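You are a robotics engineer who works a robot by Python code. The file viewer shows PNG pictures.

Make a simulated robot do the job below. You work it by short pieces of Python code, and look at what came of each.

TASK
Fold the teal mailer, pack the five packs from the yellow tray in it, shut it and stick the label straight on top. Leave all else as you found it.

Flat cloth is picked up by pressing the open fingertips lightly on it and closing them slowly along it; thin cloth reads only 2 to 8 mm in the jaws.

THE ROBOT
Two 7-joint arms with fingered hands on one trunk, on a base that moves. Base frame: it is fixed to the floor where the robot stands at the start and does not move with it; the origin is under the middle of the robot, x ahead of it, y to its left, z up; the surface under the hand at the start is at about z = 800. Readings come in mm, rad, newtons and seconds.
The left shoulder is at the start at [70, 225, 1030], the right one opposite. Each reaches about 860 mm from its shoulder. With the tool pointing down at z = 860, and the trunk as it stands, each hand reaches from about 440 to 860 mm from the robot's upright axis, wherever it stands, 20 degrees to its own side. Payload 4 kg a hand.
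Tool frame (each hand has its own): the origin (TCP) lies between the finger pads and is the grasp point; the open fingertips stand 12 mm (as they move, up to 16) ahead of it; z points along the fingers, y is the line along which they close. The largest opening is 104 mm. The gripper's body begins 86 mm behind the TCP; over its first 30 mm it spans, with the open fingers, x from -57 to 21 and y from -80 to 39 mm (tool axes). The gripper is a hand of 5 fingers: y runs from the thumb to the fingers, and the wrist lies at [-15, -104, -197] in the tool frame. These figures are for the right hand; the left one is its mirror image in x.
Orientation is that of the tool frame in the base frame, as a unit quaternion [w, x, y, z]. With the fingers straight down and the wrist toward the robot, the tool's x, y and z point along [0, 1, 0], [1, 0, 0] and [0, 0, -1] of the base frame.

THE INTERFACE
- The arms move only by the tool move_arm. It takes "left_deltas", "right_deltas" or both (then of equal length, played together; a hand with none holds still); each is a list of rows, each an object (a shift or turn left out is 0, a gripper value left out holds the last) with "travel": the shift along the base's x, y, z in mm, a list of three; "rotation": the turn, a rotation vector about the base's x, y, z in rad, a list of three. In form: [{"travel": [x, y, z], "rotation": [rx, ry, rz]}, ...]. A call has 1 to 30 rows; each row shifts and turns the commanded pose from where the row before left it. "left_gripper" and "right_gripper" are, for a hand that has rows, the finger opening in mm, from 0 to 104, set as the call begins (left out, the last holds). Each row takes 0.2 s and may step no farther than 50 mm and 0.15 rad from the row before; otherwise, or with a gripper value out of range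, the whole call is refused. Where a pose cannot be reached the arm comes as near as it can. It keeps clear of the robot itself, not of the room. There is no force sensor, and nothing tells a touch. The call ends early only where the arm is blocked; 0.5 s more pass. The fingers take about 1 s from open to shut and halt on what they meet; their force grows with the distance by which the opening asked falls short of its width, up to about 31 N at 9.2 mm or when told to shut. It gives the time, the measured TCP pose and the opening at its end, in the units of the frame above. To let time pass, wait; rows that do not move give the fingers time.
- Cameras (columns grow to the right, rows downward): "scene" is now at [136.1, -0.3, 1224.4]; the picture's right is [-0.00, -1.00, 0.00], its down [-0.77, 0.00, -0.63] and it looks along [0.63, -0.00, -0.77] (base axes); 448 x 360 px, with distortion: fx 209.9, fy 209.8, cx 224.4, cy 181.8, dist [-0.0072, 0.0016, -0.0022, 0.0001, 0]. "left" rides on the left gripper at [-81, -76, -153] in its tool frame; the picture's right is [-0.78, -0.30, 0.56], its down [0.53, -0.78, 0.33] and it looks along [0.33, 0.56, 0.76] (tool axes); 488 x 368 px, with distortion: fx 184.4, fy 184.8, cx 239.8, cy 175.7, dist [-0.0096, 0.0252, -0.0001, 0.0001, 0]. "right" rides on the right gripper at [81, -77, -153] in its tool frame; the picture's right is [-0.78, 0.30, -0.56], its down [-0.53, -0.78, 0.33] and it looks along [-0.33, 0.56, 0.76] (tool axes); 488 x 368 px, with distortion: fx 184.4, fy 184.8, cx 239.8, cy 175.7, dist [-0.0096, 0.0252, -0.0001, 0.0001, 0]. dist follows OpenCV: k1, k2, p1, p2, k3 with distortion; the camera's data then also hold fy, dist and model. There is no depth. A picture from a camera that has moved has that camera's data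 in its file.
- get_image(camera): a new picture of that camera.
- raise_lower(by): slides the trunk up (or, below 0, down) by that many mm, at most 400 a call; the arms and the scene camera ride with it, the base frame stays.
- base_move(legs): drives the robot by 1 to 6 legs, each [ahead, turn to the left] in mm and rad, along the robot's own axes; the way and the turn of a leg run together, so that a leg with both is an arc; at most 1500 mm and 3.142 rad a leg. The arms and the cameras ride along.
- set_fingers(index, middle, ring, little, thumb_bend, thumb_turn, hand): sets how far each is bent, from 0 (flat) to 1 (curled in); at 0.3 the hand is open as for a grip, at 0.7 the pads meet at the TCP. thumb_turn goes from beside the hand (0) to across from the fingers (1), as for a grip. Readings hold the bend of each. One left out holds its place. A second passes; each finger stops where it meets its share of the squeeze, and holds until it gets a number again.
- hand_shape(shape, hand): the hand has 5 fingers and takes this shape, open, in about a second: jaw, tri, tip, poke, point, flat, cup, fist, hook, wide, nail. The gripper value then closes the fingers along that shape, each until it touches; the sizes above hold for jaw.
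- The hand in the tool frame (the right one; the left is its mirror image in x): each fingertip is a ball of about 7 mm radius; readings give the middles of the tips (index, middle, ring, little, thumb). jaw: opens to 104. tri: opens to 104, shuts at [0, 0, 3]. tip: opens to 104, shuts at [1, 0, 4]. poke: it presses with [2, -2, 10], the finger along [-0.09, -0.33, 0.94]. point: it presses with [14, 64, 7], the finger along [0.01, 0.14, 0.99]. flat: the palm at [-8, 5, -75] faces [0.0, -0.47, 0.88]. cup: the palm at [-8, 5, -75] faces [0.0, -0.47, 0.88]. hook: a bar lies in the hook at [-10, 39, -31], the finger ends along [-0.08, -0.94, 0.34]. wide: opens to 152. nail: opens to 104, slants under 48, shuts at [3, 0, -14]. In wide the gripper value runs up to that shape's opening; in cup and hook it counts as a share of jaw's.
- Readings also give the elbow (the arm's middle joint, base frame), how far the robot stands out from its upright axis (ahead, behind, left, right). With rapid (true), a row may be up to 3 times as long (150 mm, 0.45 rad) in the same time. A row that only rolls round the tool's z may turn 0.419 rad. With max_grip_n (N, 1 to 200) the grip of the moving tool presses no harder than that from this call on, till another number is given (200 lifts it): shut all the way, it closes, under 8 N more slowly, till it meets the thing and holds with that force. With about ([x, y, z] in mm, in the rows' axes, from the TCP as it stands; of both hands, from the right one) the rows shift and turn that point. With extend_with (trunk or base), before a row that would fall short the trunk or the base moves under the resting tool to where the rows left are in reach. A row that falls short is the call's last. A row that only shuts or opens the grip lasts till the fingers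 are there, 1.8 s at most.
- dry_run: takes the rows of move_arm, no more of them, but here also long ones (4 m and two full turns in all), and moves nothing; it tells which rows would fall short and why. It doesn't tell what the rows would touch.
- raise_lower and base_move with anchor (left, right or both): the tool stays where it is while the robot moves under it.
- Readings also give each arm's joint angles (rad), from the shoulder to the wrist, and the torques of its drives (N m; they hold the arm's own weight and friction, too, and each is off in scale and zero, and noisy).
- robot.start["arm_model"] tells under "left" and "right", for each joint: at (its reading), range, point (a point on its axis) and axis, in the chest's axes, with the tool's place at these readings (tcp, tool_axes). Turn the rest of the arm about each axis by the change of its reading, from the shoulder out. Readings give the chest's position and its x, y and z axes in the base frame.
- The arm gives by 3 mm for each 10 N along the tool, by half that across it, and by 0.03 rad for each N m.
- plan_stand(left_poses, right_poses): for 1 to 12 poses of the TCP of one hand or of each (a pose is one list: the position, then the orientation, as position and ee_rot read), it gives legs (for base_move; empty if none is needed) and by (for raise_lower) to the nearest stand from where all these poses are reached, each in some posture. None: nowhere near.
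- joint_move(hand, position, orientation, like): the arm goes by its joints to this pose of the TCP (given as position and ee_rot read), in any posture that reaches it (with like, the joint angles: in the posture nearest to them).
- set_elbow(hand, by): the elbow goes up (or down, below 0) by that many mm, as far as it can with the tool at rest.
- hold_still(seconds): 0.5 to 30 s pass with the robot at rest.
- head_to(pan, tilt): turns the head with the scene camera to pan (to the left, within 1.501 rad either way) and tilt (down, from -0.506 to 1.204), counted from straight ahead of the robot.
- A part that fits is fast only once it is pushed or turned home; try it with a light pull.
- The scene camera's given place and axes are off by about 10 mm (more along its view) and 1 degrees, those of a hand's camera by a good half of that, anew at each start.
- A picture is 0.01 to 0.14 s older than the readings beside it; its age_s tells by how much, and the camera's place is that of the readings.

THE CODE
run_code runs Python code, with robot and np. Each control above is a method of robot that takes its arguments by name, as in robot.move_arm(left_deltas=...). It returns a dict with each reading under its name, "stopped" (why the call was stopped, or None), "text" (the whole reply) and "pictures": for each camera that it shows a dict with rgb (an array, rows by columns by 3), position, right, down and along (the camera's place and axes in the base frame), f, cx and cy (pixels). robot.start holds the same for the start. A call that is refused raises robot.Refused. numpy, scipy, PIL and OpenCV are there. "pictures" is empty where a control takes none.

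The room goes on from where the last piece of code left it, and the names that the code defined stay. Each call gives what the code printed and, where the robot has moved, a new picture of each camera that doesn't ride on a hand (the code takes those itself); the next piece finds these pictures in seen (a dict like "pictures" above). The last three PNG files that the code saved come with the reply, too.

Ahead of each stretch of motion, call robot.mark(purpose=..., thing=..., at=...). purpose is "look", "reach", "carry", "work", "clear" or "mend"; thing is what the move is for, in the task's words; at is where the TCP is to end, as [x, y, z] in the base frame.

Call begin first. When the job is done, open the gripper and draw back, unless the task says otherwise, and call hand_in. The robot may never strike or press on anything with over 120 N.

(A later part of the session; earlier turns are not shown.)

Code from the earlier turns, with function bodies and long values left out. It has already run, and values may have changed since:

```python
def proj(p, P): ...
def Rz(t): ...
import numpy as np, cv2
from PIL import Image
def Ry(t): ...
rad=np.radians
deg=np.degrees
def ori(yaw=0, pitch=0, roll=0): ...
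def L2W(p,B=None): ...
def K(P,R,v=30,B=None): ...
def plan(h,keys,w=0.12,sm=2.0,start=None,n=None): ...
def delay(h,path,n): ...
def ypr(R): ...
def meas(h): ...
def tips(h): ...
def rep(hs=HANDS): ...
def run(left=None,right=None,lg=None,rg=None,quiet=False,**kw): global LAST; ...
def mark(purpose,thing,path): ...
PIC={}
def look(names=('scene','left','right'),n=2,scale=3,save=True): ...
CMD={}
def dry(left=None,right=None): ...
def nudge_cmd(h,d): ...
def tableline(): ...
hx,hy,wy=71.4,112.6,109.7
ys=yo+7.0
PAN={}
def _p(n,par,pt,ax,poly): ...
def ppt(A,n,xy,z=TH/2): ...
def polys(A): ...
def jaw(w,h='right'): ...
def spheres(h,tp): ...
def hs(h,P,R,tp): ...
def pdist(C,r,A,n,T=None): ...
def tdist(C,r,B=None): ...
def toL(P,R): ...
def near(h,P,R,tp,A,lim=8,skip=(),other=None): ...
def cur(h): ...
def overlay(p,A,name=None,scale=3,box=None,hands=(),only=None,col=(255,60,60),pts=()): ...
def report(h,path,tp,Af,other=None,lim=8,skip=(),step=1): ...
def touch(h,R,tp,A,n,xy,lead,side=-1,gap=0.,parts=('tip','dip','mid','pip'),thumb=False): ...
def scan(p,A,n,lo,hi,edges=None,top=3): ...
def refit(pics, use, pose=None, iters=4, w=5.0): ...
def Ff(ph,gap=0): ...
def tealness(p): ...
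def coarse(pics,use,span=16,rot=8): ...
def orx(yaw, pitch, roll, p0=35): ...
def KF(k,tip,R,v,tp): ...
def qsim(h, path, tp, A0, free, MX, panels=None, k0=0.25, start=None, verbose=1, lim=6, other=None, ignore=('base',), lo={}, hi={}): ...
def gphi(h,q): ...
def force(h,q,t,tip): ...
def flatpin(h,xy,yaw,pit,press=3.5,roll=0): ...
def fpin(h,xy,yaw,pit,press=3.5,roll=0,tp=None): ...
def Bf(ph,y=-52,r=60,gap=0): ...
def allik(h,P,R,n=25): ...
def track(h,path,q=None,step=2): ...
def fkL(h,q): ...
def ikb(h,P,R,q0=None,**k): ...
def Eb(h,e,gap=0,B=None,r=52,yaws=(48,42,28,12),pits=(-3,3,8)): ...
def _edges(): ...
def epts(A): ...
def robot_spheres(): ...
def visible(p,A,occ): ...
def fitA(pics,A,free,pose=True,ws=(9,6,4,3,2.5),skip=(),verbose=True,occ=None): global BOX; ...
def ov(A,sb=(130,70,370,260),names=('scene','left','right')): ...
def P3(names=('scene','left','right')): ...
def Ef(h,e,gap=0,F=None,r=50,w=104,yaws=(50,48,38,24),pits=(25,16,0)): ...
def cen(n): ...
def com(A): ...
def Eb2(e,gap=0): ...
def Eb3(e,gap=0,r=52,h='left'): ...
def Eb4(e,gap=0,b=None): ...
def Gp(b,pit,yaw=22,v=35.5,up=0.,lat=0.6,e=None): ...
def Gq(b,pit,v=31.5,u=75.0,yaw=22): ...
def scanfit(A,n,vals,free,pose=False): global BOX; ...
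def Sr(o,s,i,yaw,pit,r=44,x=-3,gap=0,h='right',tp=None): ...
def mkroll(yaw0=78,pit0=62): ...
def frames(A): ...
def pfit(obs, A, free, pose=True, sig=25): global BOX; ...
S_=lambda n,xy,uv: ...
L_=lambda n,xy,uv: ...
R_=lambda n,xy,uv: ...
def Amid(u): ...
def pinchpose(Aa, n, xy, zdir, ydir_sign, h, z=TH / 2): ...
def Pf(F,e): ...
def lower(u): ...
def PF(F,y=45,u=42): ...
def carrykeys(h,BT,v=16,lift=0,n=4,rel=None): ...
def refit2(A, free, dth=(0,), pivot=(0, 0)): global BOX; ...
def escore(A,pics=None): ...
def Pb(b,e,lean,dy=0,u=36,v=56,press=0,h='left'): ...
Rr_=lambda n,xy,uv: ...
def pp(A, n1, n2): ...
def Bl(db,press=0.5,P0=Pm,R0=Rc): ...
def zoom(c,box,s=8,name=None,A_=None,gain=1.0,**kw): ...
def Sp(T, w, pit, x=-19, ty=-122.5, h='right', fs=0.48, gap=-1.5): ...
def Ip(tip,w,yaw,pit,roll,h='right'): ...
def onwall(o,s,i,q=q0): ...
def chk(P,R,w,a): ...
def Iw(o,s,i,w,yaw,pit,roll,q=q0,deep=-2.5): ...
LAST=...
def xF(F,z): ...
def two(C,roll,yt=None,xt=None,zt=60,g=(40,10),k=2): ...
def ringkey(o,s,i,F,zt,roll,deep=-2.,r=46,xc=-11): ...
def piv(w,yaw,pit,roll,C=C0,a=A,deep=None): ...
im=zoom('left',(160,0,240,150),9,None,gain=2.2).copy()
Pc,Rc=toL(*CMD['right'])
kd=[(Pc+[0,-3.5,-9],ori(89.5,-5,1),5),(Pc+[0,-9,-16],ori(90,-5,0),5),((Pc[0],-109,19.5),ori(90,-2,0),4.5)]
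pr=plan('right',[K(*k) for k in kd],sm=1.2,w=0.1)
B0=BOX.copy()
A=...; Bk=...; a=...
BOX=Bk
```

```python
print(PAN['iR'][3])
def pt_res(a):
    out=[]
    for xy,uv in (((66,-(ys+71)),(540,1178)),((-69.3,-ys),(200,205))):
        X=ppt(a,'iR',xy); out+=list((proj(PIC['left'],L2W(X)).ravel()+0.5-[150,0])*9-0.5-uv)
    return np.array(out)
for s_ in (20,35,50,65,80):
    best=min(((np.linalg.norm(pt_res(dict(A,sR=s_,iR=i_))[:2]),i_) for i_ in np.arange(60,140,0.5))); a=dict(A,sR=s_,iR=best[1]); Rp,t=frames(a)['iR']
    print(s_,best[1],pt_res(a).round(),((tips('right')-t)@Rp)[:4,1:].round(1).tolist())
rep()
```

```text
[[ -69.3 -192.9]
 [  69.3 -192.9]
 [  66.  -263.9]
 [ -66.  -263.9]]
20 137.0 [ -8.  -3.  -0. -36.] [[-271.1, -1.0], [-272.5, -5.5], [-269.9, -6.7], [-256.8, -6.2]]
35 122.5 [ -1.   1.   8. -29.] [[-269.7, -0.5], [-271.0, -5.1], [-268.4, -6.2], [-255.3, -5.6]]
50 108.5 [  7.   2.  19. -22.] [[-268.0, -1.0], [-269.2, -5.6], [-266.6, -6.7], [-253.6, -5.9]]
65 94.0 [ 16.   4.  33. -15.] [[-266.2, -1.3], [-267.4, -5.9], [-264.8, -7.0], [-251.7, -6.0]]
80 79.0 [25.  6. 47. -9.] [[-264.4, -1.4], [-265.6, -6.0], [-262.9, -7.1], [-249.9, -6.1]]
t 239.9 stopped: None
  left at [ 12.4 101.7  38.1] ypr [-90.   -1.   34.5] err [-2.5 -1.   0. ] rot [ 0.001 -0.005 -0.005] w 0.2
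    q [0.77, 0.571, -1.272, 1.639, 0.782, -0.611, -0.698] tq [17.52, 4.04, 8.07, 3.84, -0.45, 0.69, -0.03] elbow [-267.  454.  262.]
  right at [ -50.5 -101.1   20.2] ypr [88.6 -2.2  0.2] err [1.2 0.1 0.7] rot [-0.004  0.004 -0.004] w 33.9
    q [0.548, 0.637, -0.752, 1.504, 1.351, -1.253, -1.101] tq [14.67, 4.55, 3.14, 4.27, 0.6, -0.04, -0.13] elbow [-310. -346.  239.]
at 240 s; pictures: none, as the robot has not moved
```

```python
A.update(sR=55,iR=104)
Pc,Rc=toL(*CMD['right']); print(Pc.round(1),ypr(Rc))
pr=plan('right',[K((Pc[0],-105,16.0),ori(89.5,-2,0),2.5)],sm=1.2,w=0.1)
mark('work','teal mailer: press the right inner wall out against the ears',pr)
run(right=pr+[pr[-1]]*3,rg=0,max_grip_n=20); rep(('left',)); print(tips('right').round(1), LAST['right_fingertips'])
look(n=2)
A.update(oR=90,sR=75,iR=98,rx=-0.5,dz=1)
A=fitA(P3(),A,['lid','B','oR','F','rx','dz'],ws=(7,5,4,3,2.5),skip=('iR','sR')); print(escore(A)); overlay(PIC['scene'],A,'scene',6,(120,70,370,260))
zoom('left',(150,0,250,150),9,'left',A,gain=2.2); zoom('right',(200,150,320,275),10,'right',A,gain=2.2); None
```

```text
[ -51.7 -101.1   19.5] [88.9 -2.   0. ]
t 241.8 stopped: None
  right at [ -50.9 -105.4   15.8] ypr [89.3 -2.   0.3] err [ 0.8 -0.4 -0.2] rot [ 0.     0.005 -0.003] w 15.4
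    q [0.545, 0.639, -0.75, 1.491, 1.361, -1.253, -1.127] tq [14.96, 3.7, 3.16, 4.86, 0.64, 0.16, -0.04] elbow [-309. -345.  239.]
t 241.8 stopped: None
  left at [ 13.  101.9  38. ] ypr [-89.7  -0.9  34.6] err [-1.9 -0.8 -0.1] rot [-0.    -0.007 -0.001] w 0.2
    q [0.77, 0.571, -1.271, 1.637, 0.78, -0.611, -0.696] tq [16.83, 2.31, 7.43, 5.49, -0.23, 0.93, 0.0] elbow [-267.  454.  262.]
[[ -57.1  -92.    12. ]
 [ -39.9  -91.    12.8]
 [ -22.4  -88.4   15.8]
 [  -7.7  -91.7   27. ]
 [ -50.7 -114.6   14.7]] [[6.3, 13.4, 3.4], [-10.9, 14.6, 2.4], [-28.3, 17.3, -0.7], [-43.0, 13.8, -11.9], [-0.3, -9.2, 1.4]]
shift [-0.4  5.7 -0.2] {'lid': '-1.6(0.6)', 'B': '90.3(0.4)', 'oR': '90.6(0.8)', 'F': '84.8(0.2)', 'rx': '-0.2(0.1)', 'dz': '0.5(0.2)'} n [267, 198, 178] rms 0.47
0.8864954478031913
at 242 s; pictures: scene, scene.png, left.png, right.png
```

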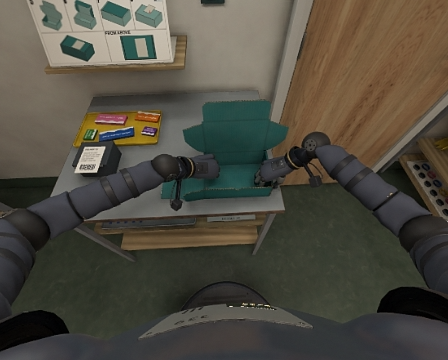

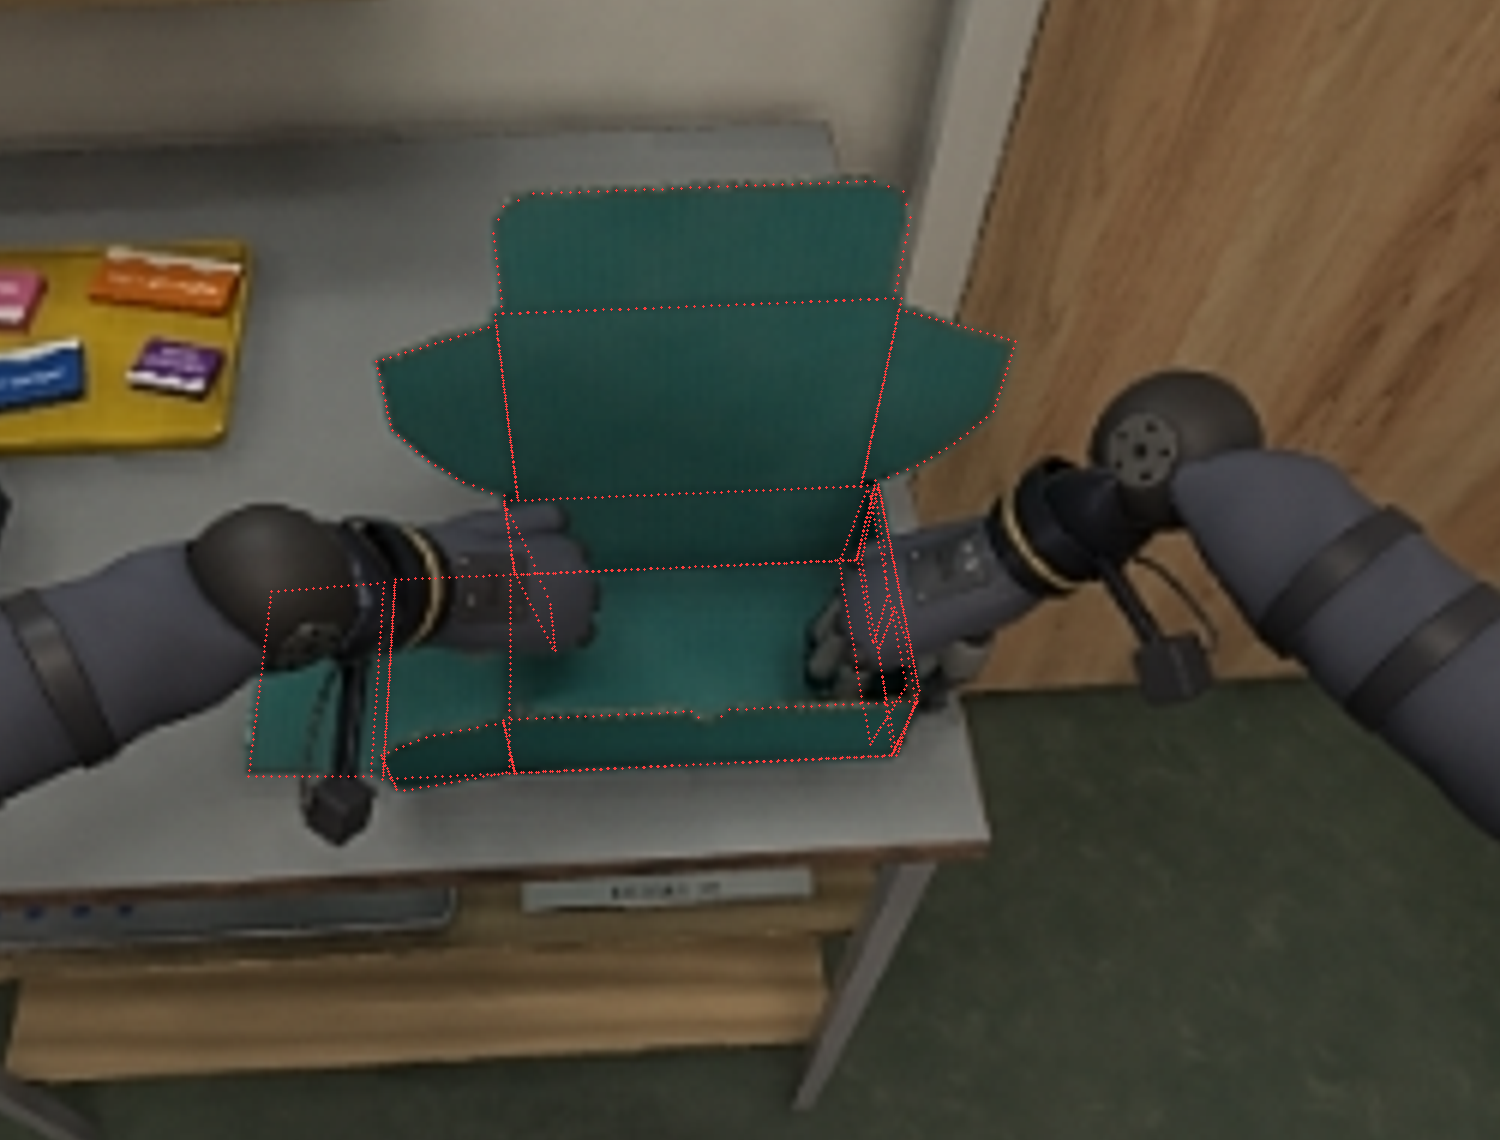

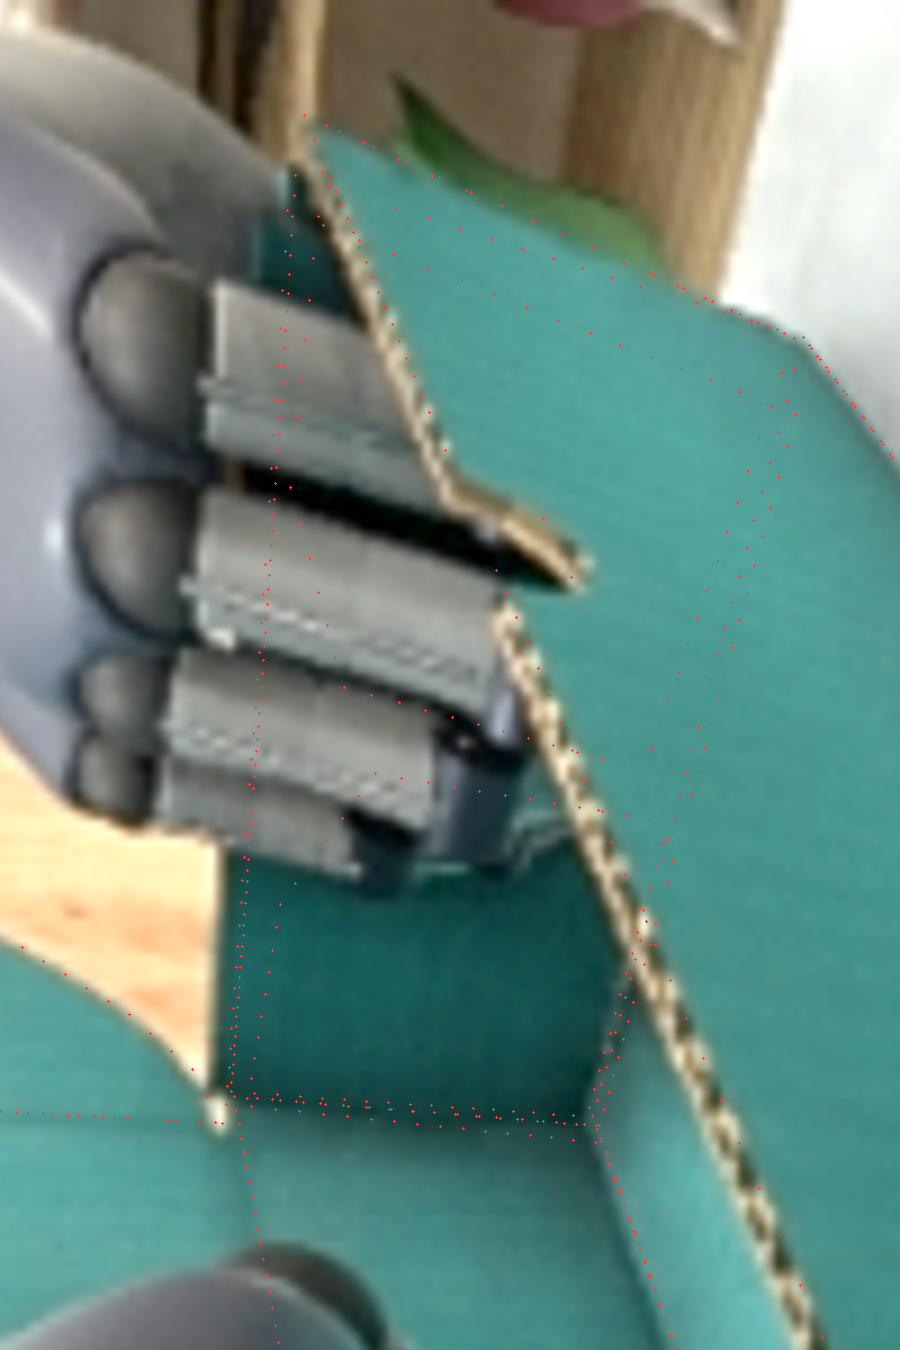

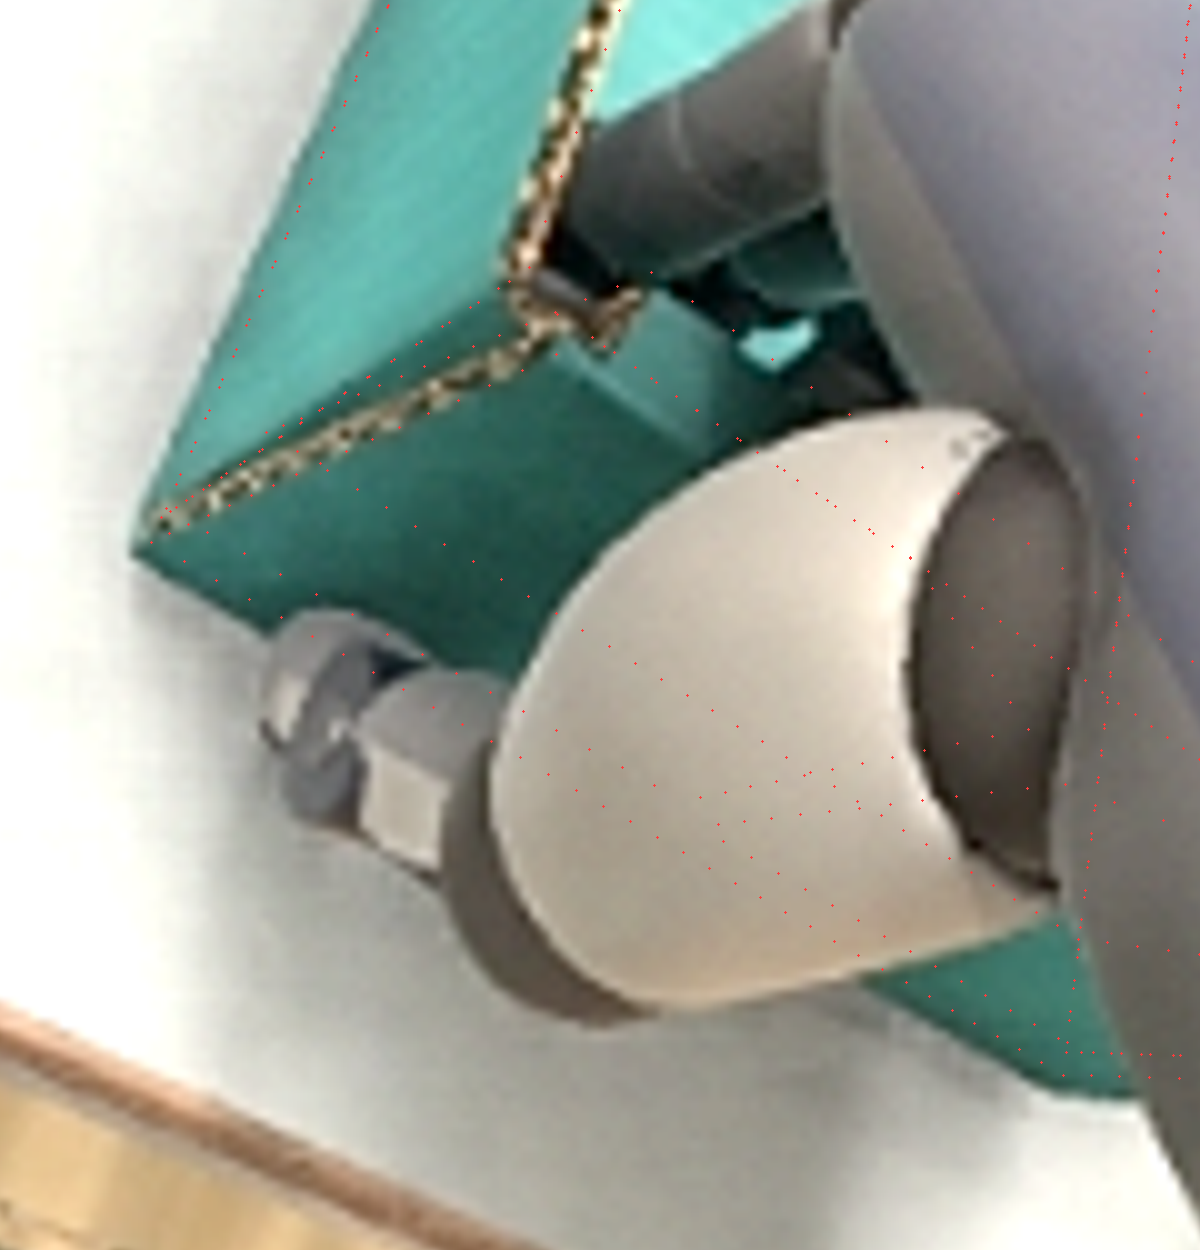

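```python
print([l for l in LAST['text'].split('\n') if not l.startswith(('left_','right_'))]); print([k for k in LAST if not k.startswith(('left_','right_'))]); print(tips('right').round(1))
look(n=6,save=False)
zoom('left',(165,85,230,135),18,'left',None,gain=3.0); zoom('right',(240,165,285,205),26,'right',None,gain=2.5); zoom('scene',(240,145,290,205),20,'scene',None,gain=2.0); None
```

```text
['time: 241.8', "right joints allow a turn about the tool's z of: [2.967, -2.269]", 'trunk travel left (down, up): [-760.0, 180.0]', 'robot x, y, heading: [-49.1, 5.7, -0.161]', 'stands out: [590.0, 270.0, 462.0, 492.0]', 'chest position: [-50.0, 4.3, 1264.1]', 'chest axes: [[0.9865, -0.1639, -0.0001], [0.1639, 0.9865, 0.0001], [0.0, -0.0001, 1.0]]', 'head pan, tilt: [-0.051, 0.998]']
['stopped', 'text', 'time', "right joints allow a turn about the tool's z of", 'trunk travel left (down, up)', 'robot x, y, heading', 'stands out', 'chest position', 'chest axes', 'head pan, tilt', 'pictures']
[[ -56.3  -98.    12. ]
 [ -39.1  -96.9   12.8]
 [ -21.6  -94.2   15.8]
 [  -6.9  -97.4   27. ]
 [ -49.8 -120.5   14.7]]
at 242 s; pictures: left.png, right.png, scene.png
```

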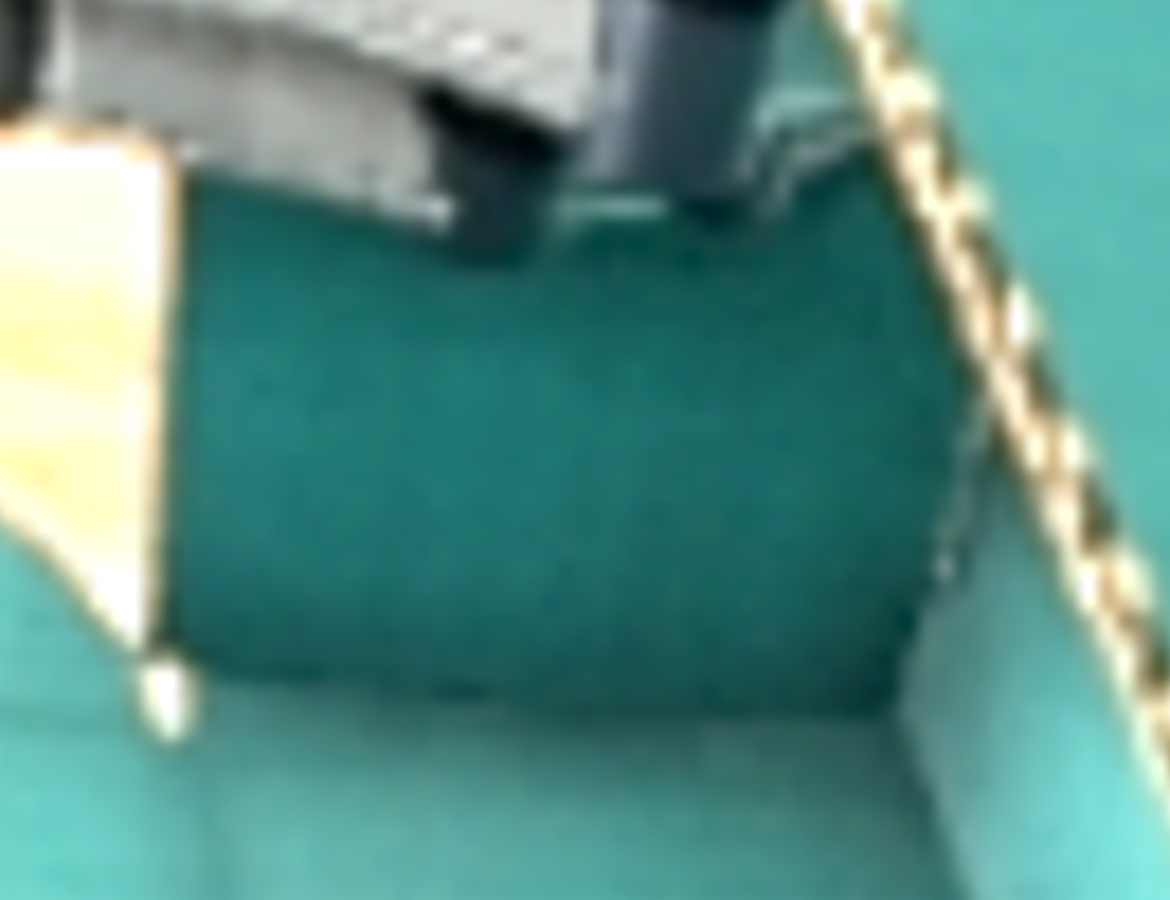

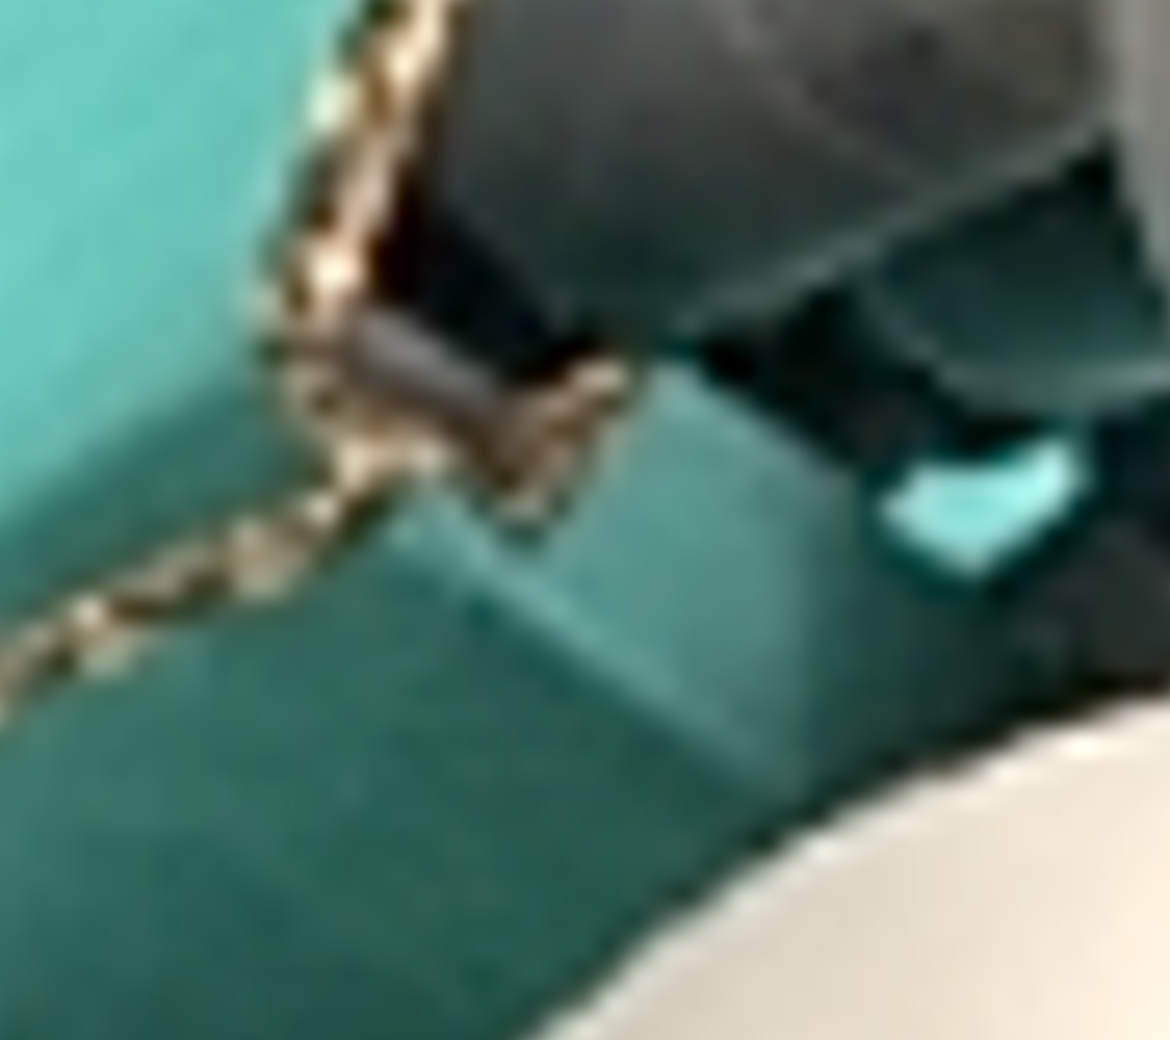

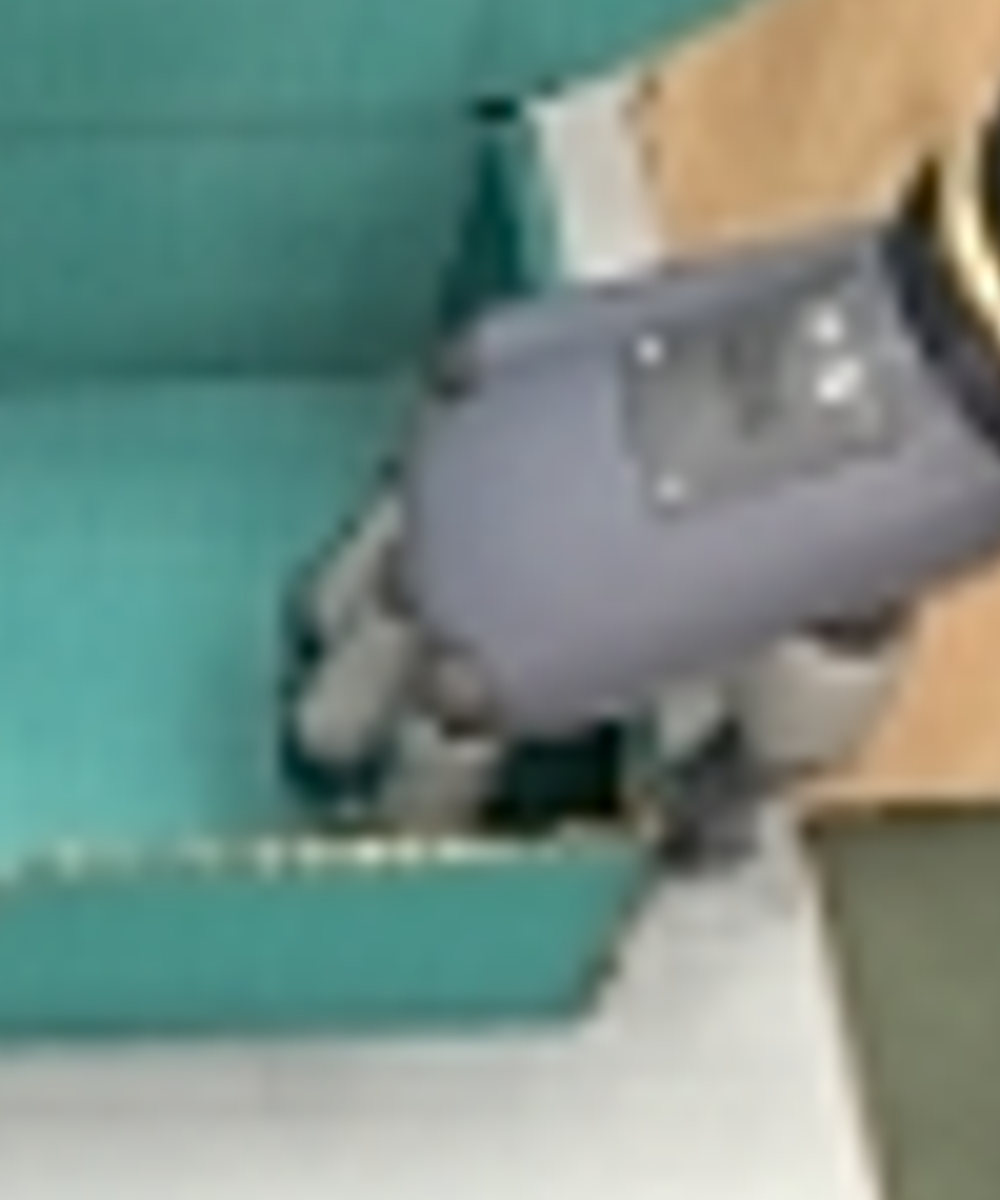

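```python
Pc,Rc=toL(*CMD['right']); print(Pc.round(1),ypr(Rc))
Q=Ry(rad(3)); piv0=tips('right')[0]
P2=piv0+Q@(Pc-piv0)+[0,0,-7]
pr=delay('right',plan('right',[K(P2,Q@Rc,2.5)],sm=1.2,w=0.1),2)
mark('work','teal mailer: press the right inner wall home',pr)
run(right=pr+[pr[-1]]*2,rg=0,max_grip_n=200); rep(('left',)); print(tips('right').round(1), LAST['right_fingertips'])
print([l for l in LAST['text'].split('\n') if not l.startswith(('left_','right_'))][:3])
look(n=5,save=False)
zoom('left',(165,85,230,135),18,'left',None,gain=3.0); zoom('right',(220,150,300,220),15,'right',None,gain=2.5); None
```

```text
[ -50.9 -110.9   16. ] [89.7 -2.   0. ]
t 243.6 stopped: None
  right at [ -49.5 -110.4   13.9] ypr [90.  -1.9  2.8] err [1.2 0.5 5.2] rot [ 0.003 -0.003  0.004] w 10.7
    q [0.571, 0.616, -0.759, 1.435, 1.384, -1.293, -1.141] tq [12.06, 3.59, 2.21, 3.05, 0.18, 0.53, -0.07] elbow [-301. -345.  238.]
t 243.6 stopped: None
  left at [12.8 96.6 37.8] ypr [-89.8  -0.9  34.4] err [-2.2 -0.5 -0.3] rot [ 0.    -0.003 -0.005] w 0.2
    q [0.768, 0.571, -1.271, 1.635, 0.78, -0.609, -0.696] tq [17.1, 0.71, 7.23, 5.94, 0.07, 1.21, -0.1] elbow [-268.  448.  262.]
[[ -53.2  -99.4   10.8]
 [ -38.1  -98.6   12. ]
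 [ -22.   -98.    12.8]
 [  -5.8  -97.9   24.9]
 [ -49.9 -116.5   12.6]] [[3.6, 11.1, 2.9], [-11.5, 11.8, 1.0], [-27.5, 12.4, -0.7], [-43.1, 12.1, -13.5], [0.3, -6.1, 1.5]]
['time: 243.6', "right joints allow a turn about the tool's z of: [3.142, -2.269]", 'trunk travel left (down, up): [-760.0, 180.0]']
at 244 s; pictures: scene, left.png, right.png
```

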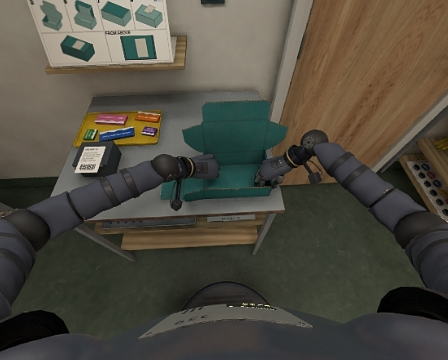

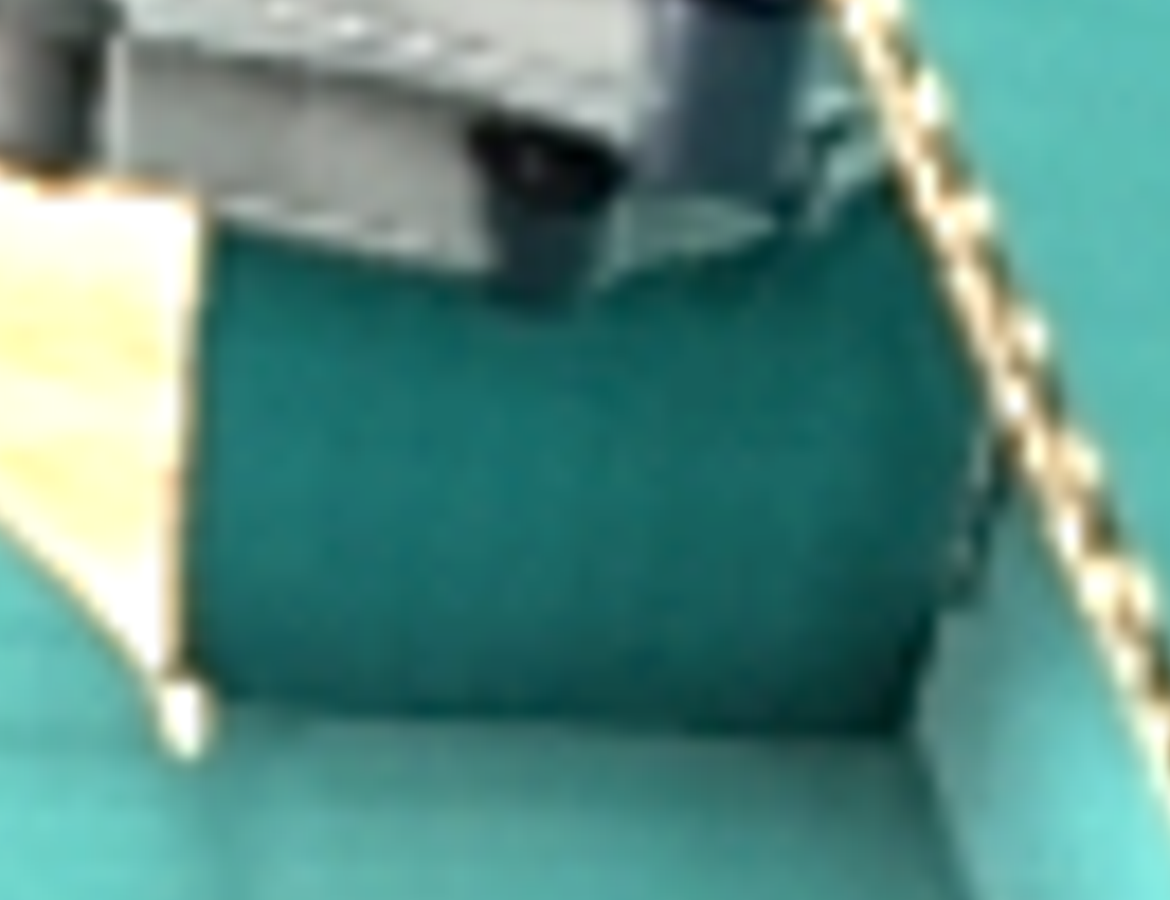

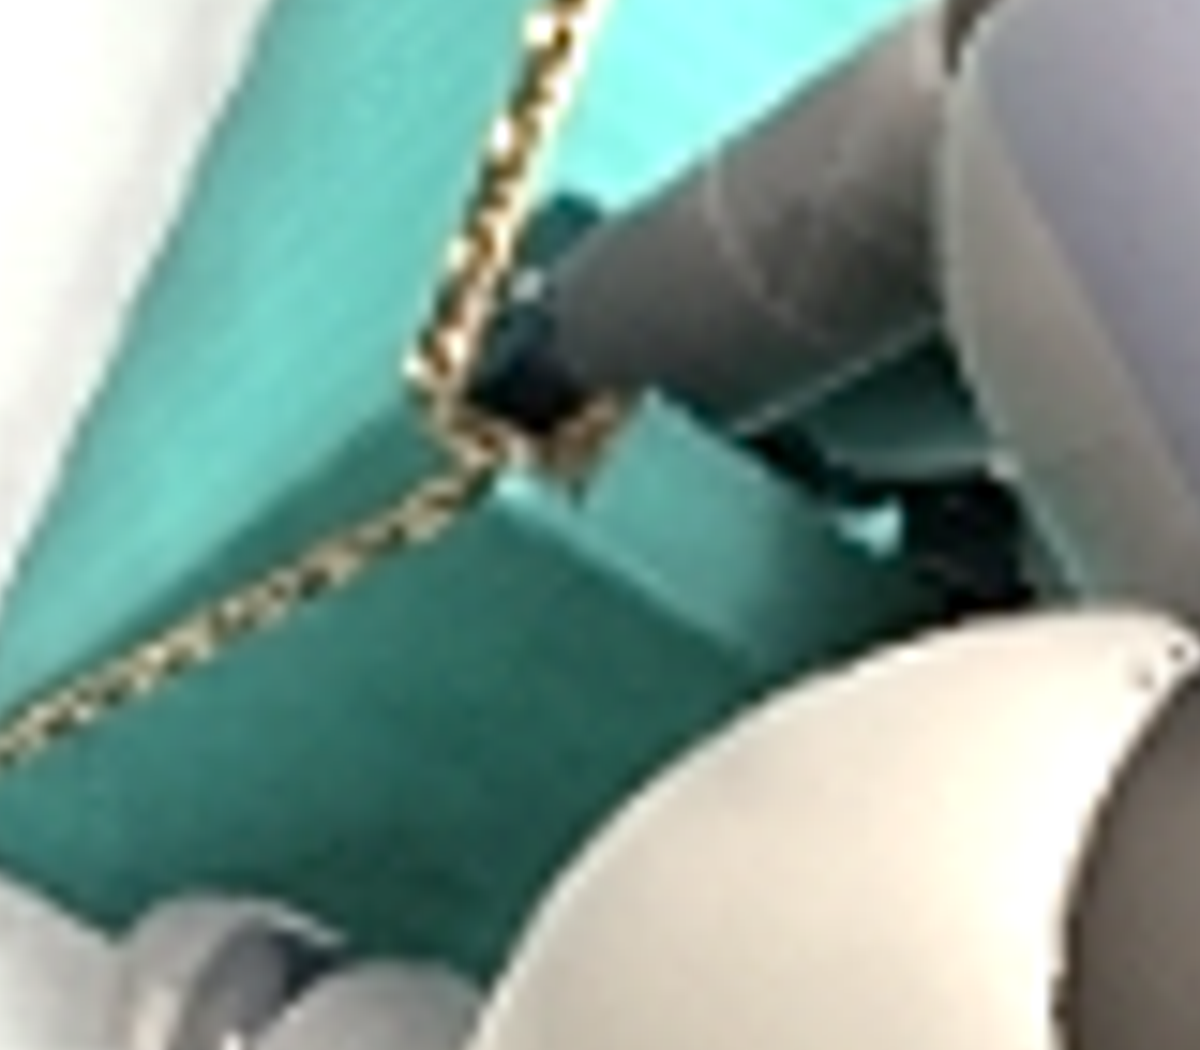

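```python
A.update(sR=75,iR=104,rx=0,dz=0,oR=90)
A=fitA(P3(),A,['lid','B','F','wR'],ws=(5,4,3,2.5),skip=('iR','sR')); print(escore(A))
Pm,Rm=toL(*meas('right')); tpr=np.array(LAST['right_fingertips']); t5=tips('right'); print(t5.round(1))
def palm_gap(P,R):
    # least height of the palm's plane (x from -50 to 12 in the tool) over the top of the roll
    out=[]
    for x in (-50,-45,-30,0):
        yy=np.linspace(-25,25,51); Q=np.c_[np.full(51,x),yy,-75+(yy-5)*0.47/0.88]@R.T+P; m=np.abs(Q[:,1]+108)<4
        out.append((round(Q[m,2].min()-77.5,1),round(Q[m,0].mean())) if m.any() else None)
    return out
for ro,pi in ((3,-2),(10,4),(15,10),(18,13),(22,14)):
    R=Ry(rad(ro))@ori(90,pi); C=t5[2]; P=C-R@tpr[2]; P[1]=-110.0+ (-(R@((tpr[4]+tpr[1])/2))[1]+2.7)
    print(ro,pi,P.round(1),(tpr@R.T+P)[:,2].round(1),palm_gap(P,R),near('right',P,R,tpr,A,6,skip=('base','iR','oR','eFR','eBR'),other=cur('left')))
```

```text
shift [0.3 2.1 0.5] {'lid': '0.4(0.6)', 'B': '88.9(0.4)', 'F': '85.0(0.2)', 'wR': '4.4(0.7)'} n [261, 226, 178] rms 0.46
0.8717002806608213
[[ -54.5 -101.    10.8]
 [ -39.3 -100.4   12. ]
 [ -23.2  -99.9   12.8]
 [  -7.   -99.9   24.9]
 [ -51.2 -118.2   12.6]]
3 -2 [ -50.7 -110.1   14. ] [10.9 12.  12.8 24.8 12.7] [(np.float64(9.7), 3), (np.float64(10.0), -2), (np.float64(10.8), -17), (np.float64(12.3), -47)] ['F~ph0 4', 'sR~palm 3', 'TABLE~tip0 4']
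10 4 [ -50.6 -110.2   16.1] [14.6 13.9 12.8 22.7 14.2] [(np.float64(1.2), 12), (np.float64(2.0), 7), (np.float64(4.7), -8), (np.float64(9.9), -38)] ['sR~palm -3', 'TABLE~tip2 6']
15 10 [ -50.5 -110.3   17.2] [17.2 15.3 12.8 20.9 14.8] [(np.float64(-5.5), 16), (np.float64(-4.2), 11), (np.float64(-0.3), -3), (np.float64(7.5), -32)] ['sR~palm -7', 'TABLE~tip2 6']
18 13 [ -50.4 -110.4   18. ] [18.8 16.1 12.8 19.8 15.4] [(np.float64(-8.8), 19), (np.float64(-7.3), 14), (np.float64(-2.7), 0), (np.float64(6.6), -29)] ['sR~mcp3 -8', 'TABLE~tip2 6']
22 14 [ -50.1 -110.4   19.7] [21.  17.2 12.8 18.4 17.1] [(np.float64(-12.3), 23), (np.float64(-10.4), 18), (np.float64(-4.8), 4), (np.float64(6.5), -24)] ['sR~mcp3 -11', 'TABLE~tip2 6']
at 244 s; pictures: none, as the robot has not moved
```

```python
def rollkey(ro,pi,push):
    R=Ry(rad(ro))@ori(90,pi); P=t5[2]-R@tpr[2]; P[1]=toL(*CMD['right'])[0][1]; return P-[0,0,push],R
pr=plan('right',[K(*rollkey(10,4,5),5),K(*rollkey(17,8,5),5)],sm=1.3,w=0.07)
if dry(right=pr):
    mark('work','teal mailer: press the top of the right wall down',pr)
    run(right=pr,max_grip_n=15); rep(('left',)); print(tips('right').round(1), LAST['right_fingertips'])
    print([l for l in LAST['text'].split('\n') if not l.startswith(('left_','right_'))][:3])
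    look(n=4,save=False)
    A=fitA(P3(),A,['lid','B','F','wR','rx','ry','dz'],ws=(5,4,3,2.5),skip=('iR','sR')); print(escore(A))
    zoom('left',(150,60,240,140),13,'left',None,gain=3.0); zoom('right',(200,130,320,240),10,'right',None,gain=2.5)
```

```text
dry 6 rows: every row is in reach
t 245.3 stopped: None
  right at [ -49.2 -111.1   17.9] ypr [90.7  7.8 15.5] err [1.  1.5 4.3] rot [-0.004 -0.026  0.013] w 10.7
    q [0.642, 0.524, -0.712, 1.131, 1.599, -1.466, -1.265] tq [14.15, 4.45, 2.43, 2.2, 0.53, 0.66, 0.59] elbow [-279. -320.  241.]
t 245.3 stopped: None
  left at [14.8 95.2 38.1] ypr [-90.   -0.9  34.5] err [-0.7  0.3  0. ] rot [-0.001 -0.005 -0.001] w 0.2
    q [0.77, 0.571, -1.271, 1.635, 0.784, -0.609, -0.698] tq [16.97, 1.86, 6.2, 5.32, 0.14, 0.8, -0.04] elbow [-264.  448.  262.]
[[ -55.3 -100.9   18.4]
 [ -38.7  -99.    13.9]
 [ -21.7  -99.4   12.9]
 [  -5.6 -100.4   19.3]
 [ -48.4 -119.8   14.6]] [[5.8, 10.0, 2.5], [-11.4, 11.7, 2.6], [-28.0, 11.6, -1.0], [-41.8, 11.8, -11.6], [-1.6, -9.1, 1.8]]
['time: 245.3', "right joints allow a turn about the tool's z of: [4.189, -1.047]", 'trunk travel left (down, up): [-760.0, 180.0]']
shift [0.2 1.2 0.2] {'lid': '-0.9(0.6)', 'B': '89.2(0.4)', 'F': '86.4(0.2)', 'wR': '3.1(0.7)', 'rx': '0.3(0.1)', 'ry': '0.0(0.1)', 'dz': '0.4(0.2)'} n [262, 233, 168] rms 0.44
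0.8875347449195615
at 245 s; pictures: scene, left.png, right.png
```

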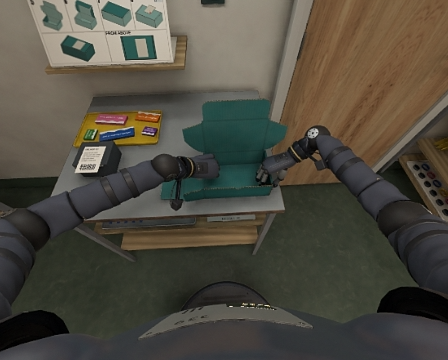

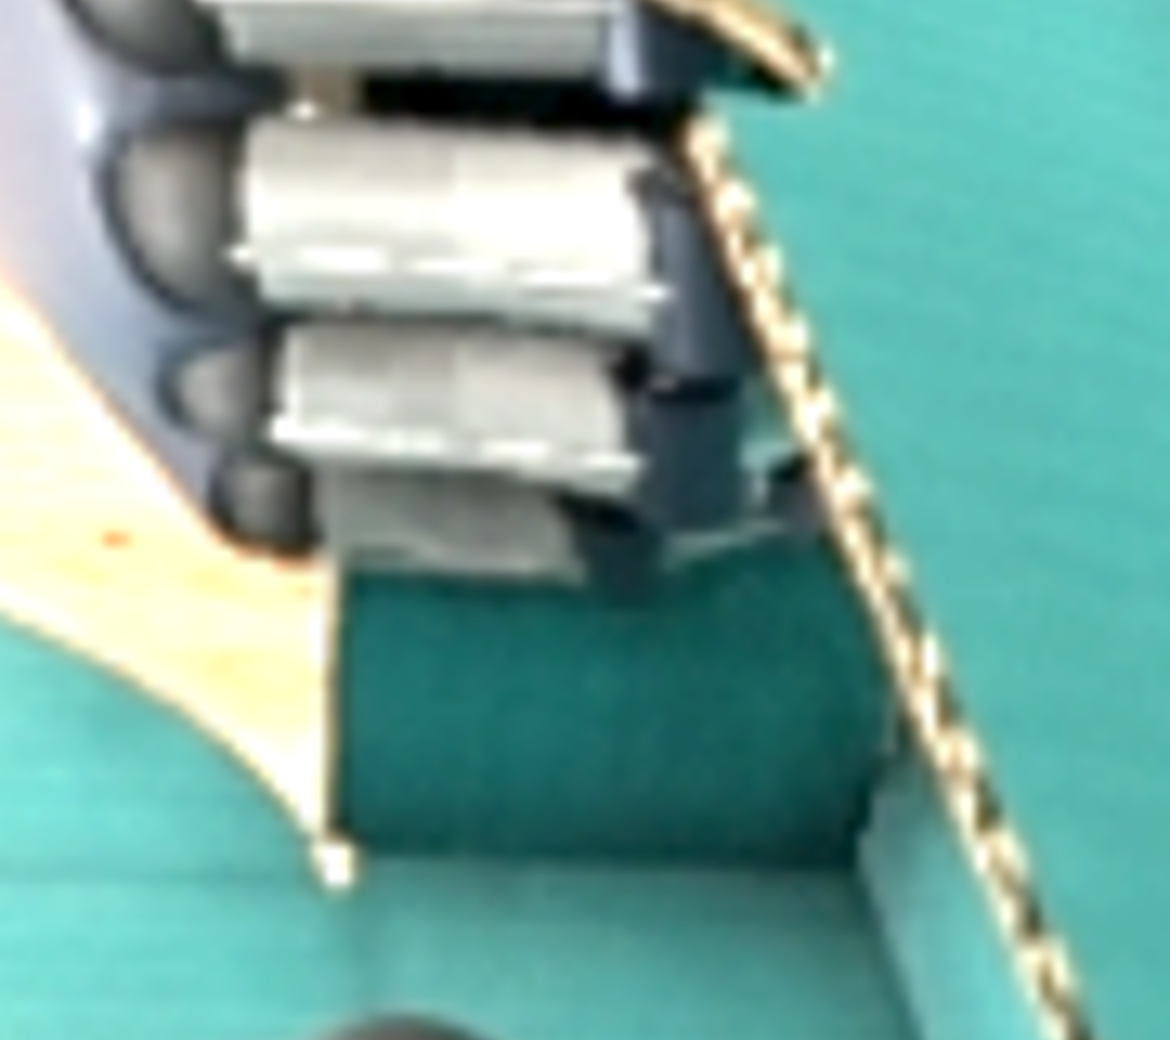

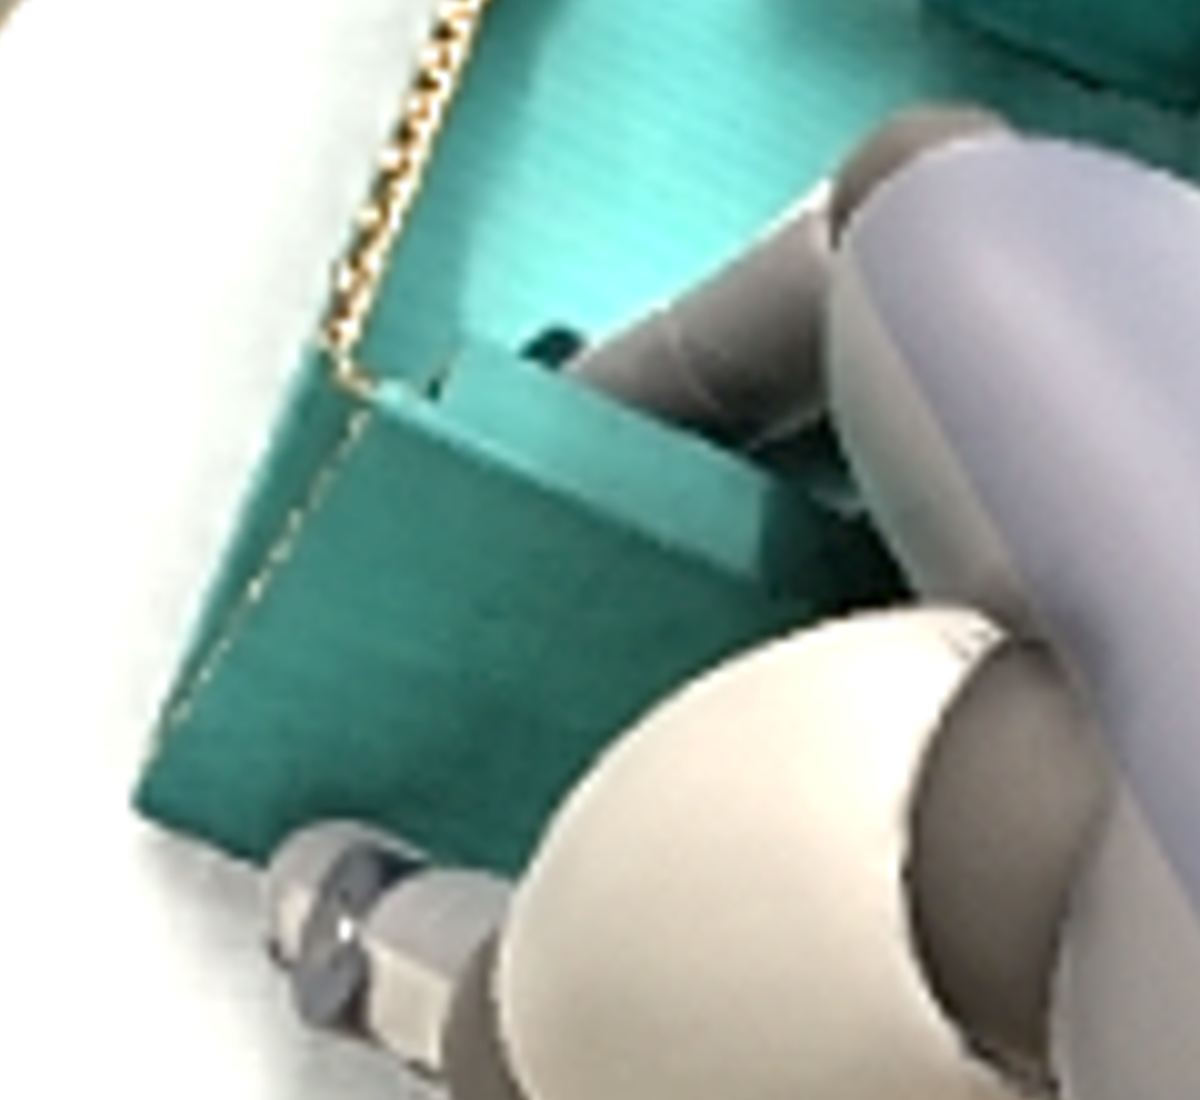

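```python
A.update(sR=90,iR=90,oR=90,rx=0,ry=0,dz=0,eFR=90,eBR=90)
A=fitA(P3(),A,['lid','B','F','wR','wL','eFL','eBL'],ws=(5,4,3,2.5),skip=('iR','sR')); print(escore(A),BOX,deg(BOX[3]))
Pl0,Rl0=toL(*CMD['left']); print(Pl0.round(1),ypr(Rl0),tips('left').round())
A['eBL']=float(90+deg(np.arctan2(wy-tips('left')[[0,4],1].mean(),hx-16))); print(A['eBL'])
WL=90; tpl=jaw(WL,'left'); A1=dict(A,B=86,eBL=80)
def Efl(e,gap=0,r=44,u=47):
    R=ori(np.interp(e,[0,60,110,170],[-52,-48,-34,-16]),np.interp(e,[0,60,170],[14,10,0]))
    return touch('left',R,tpl,dict(A1,eFL=e),'eFL',(-hx-u,wy+r-np.interp(e,[0,60],[12,0])),0,gap=gap),R
for e in (-8,15,40,65,90,115,140,160,172):
    P,R=Efl(e); print(e,P.round(),(np.array(tpl)@R.T+P)[[0,2,4]].round().tolist(),near('left',P,R,tpl,dict(A1,eFL=e),12,other=cur('right')))
```

```text
shift [ 0.1 -0.3 -0.3] {'lid': '-0.9(0.6)', 'B': '89.1(0.4)', 'F': '86.7(0.2)', 'wR': '2.4(0.7)', 'wL': '-0.4(0.7)', 'eFL': '-9.2(0.5)', 'eBL': '103.1(1.2)'} n [262, 234, 164] rms 0.44
0.8812231196565257 [ 470.609 -140.864  800.5     -0.166] -9.485956133130873
[15.  94.  38.1] [-89.9  -0.9  34.2] [[ 13.  92.  32.]
 [ 24.  93.  43.]
 [ 35.  95.  54.]
 [ 43.  91.  73.]
 [ 15. 105.  35.]]
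101.60942356969858
-8 [-150.  179.   36.] [[-123.0, 135.0, 45.0], [-97.0, 156.0, 48.0], [-181.0, 219.0, 21.0]] ['eFL~tip3 0']
15 [-121.  195.   38.] [[-94.0, 151.0, 47.0], [-67.0, 172.0, 50.0], [-153.0, 234.0, 24.0]] ['eFL~dip2 0']
40 [-90. 194.  42.] [[-61.0, 151.0, 49.0], [-35.0, 173.0, 52.0], [-123.0, 232.0, 29.0]] ['eFL~dip1 0']
65 [-70. 180.  45.] [[-39.0, 139.0, 50.0], [-14.0, 162.0, 53.0], [-105.0, 218.0, 34.0]] ['eFL~dip0 -0']
90 [-66. 159.  47.] [[-30.0, 122.0, 51.0], [-8.0, 147.0, 54.0], [-106.0, 192.0, 38.0]] ['eFL~dip0 0']
115 [-70. 134.  49.] [[-29.0, 101.0, 51.0], [-11.0, 130.0, 54.0], [-114.0, 162.0, 42.0]] ['eFL~dip0 0', 'eBL~dip2 10']
140 [-83. 109.  51.] [[-39.0, 82.0, 50.0], [-23.0, 112.0, 53.0], [-130.0, 132.0, 46.0]] ['eFL~dip0 -0']
160 [-98.  94.  52.] [[-51.0, 71.0, 49.0], [-39.0, 103.0, 52.0], [-148.0, 111.0, 49.0]] ['eFL~tip0 0']
172 [-108.   87.   52.] [[-60.0, 67.0, 49.0], [-50.0, 100.0, 52.0], [-158.0, 102.0, 50.0]] ['F~tip0 6', 'eFL~tip0 0']
at 245 s; pictures: none, as the robot has not moved
```

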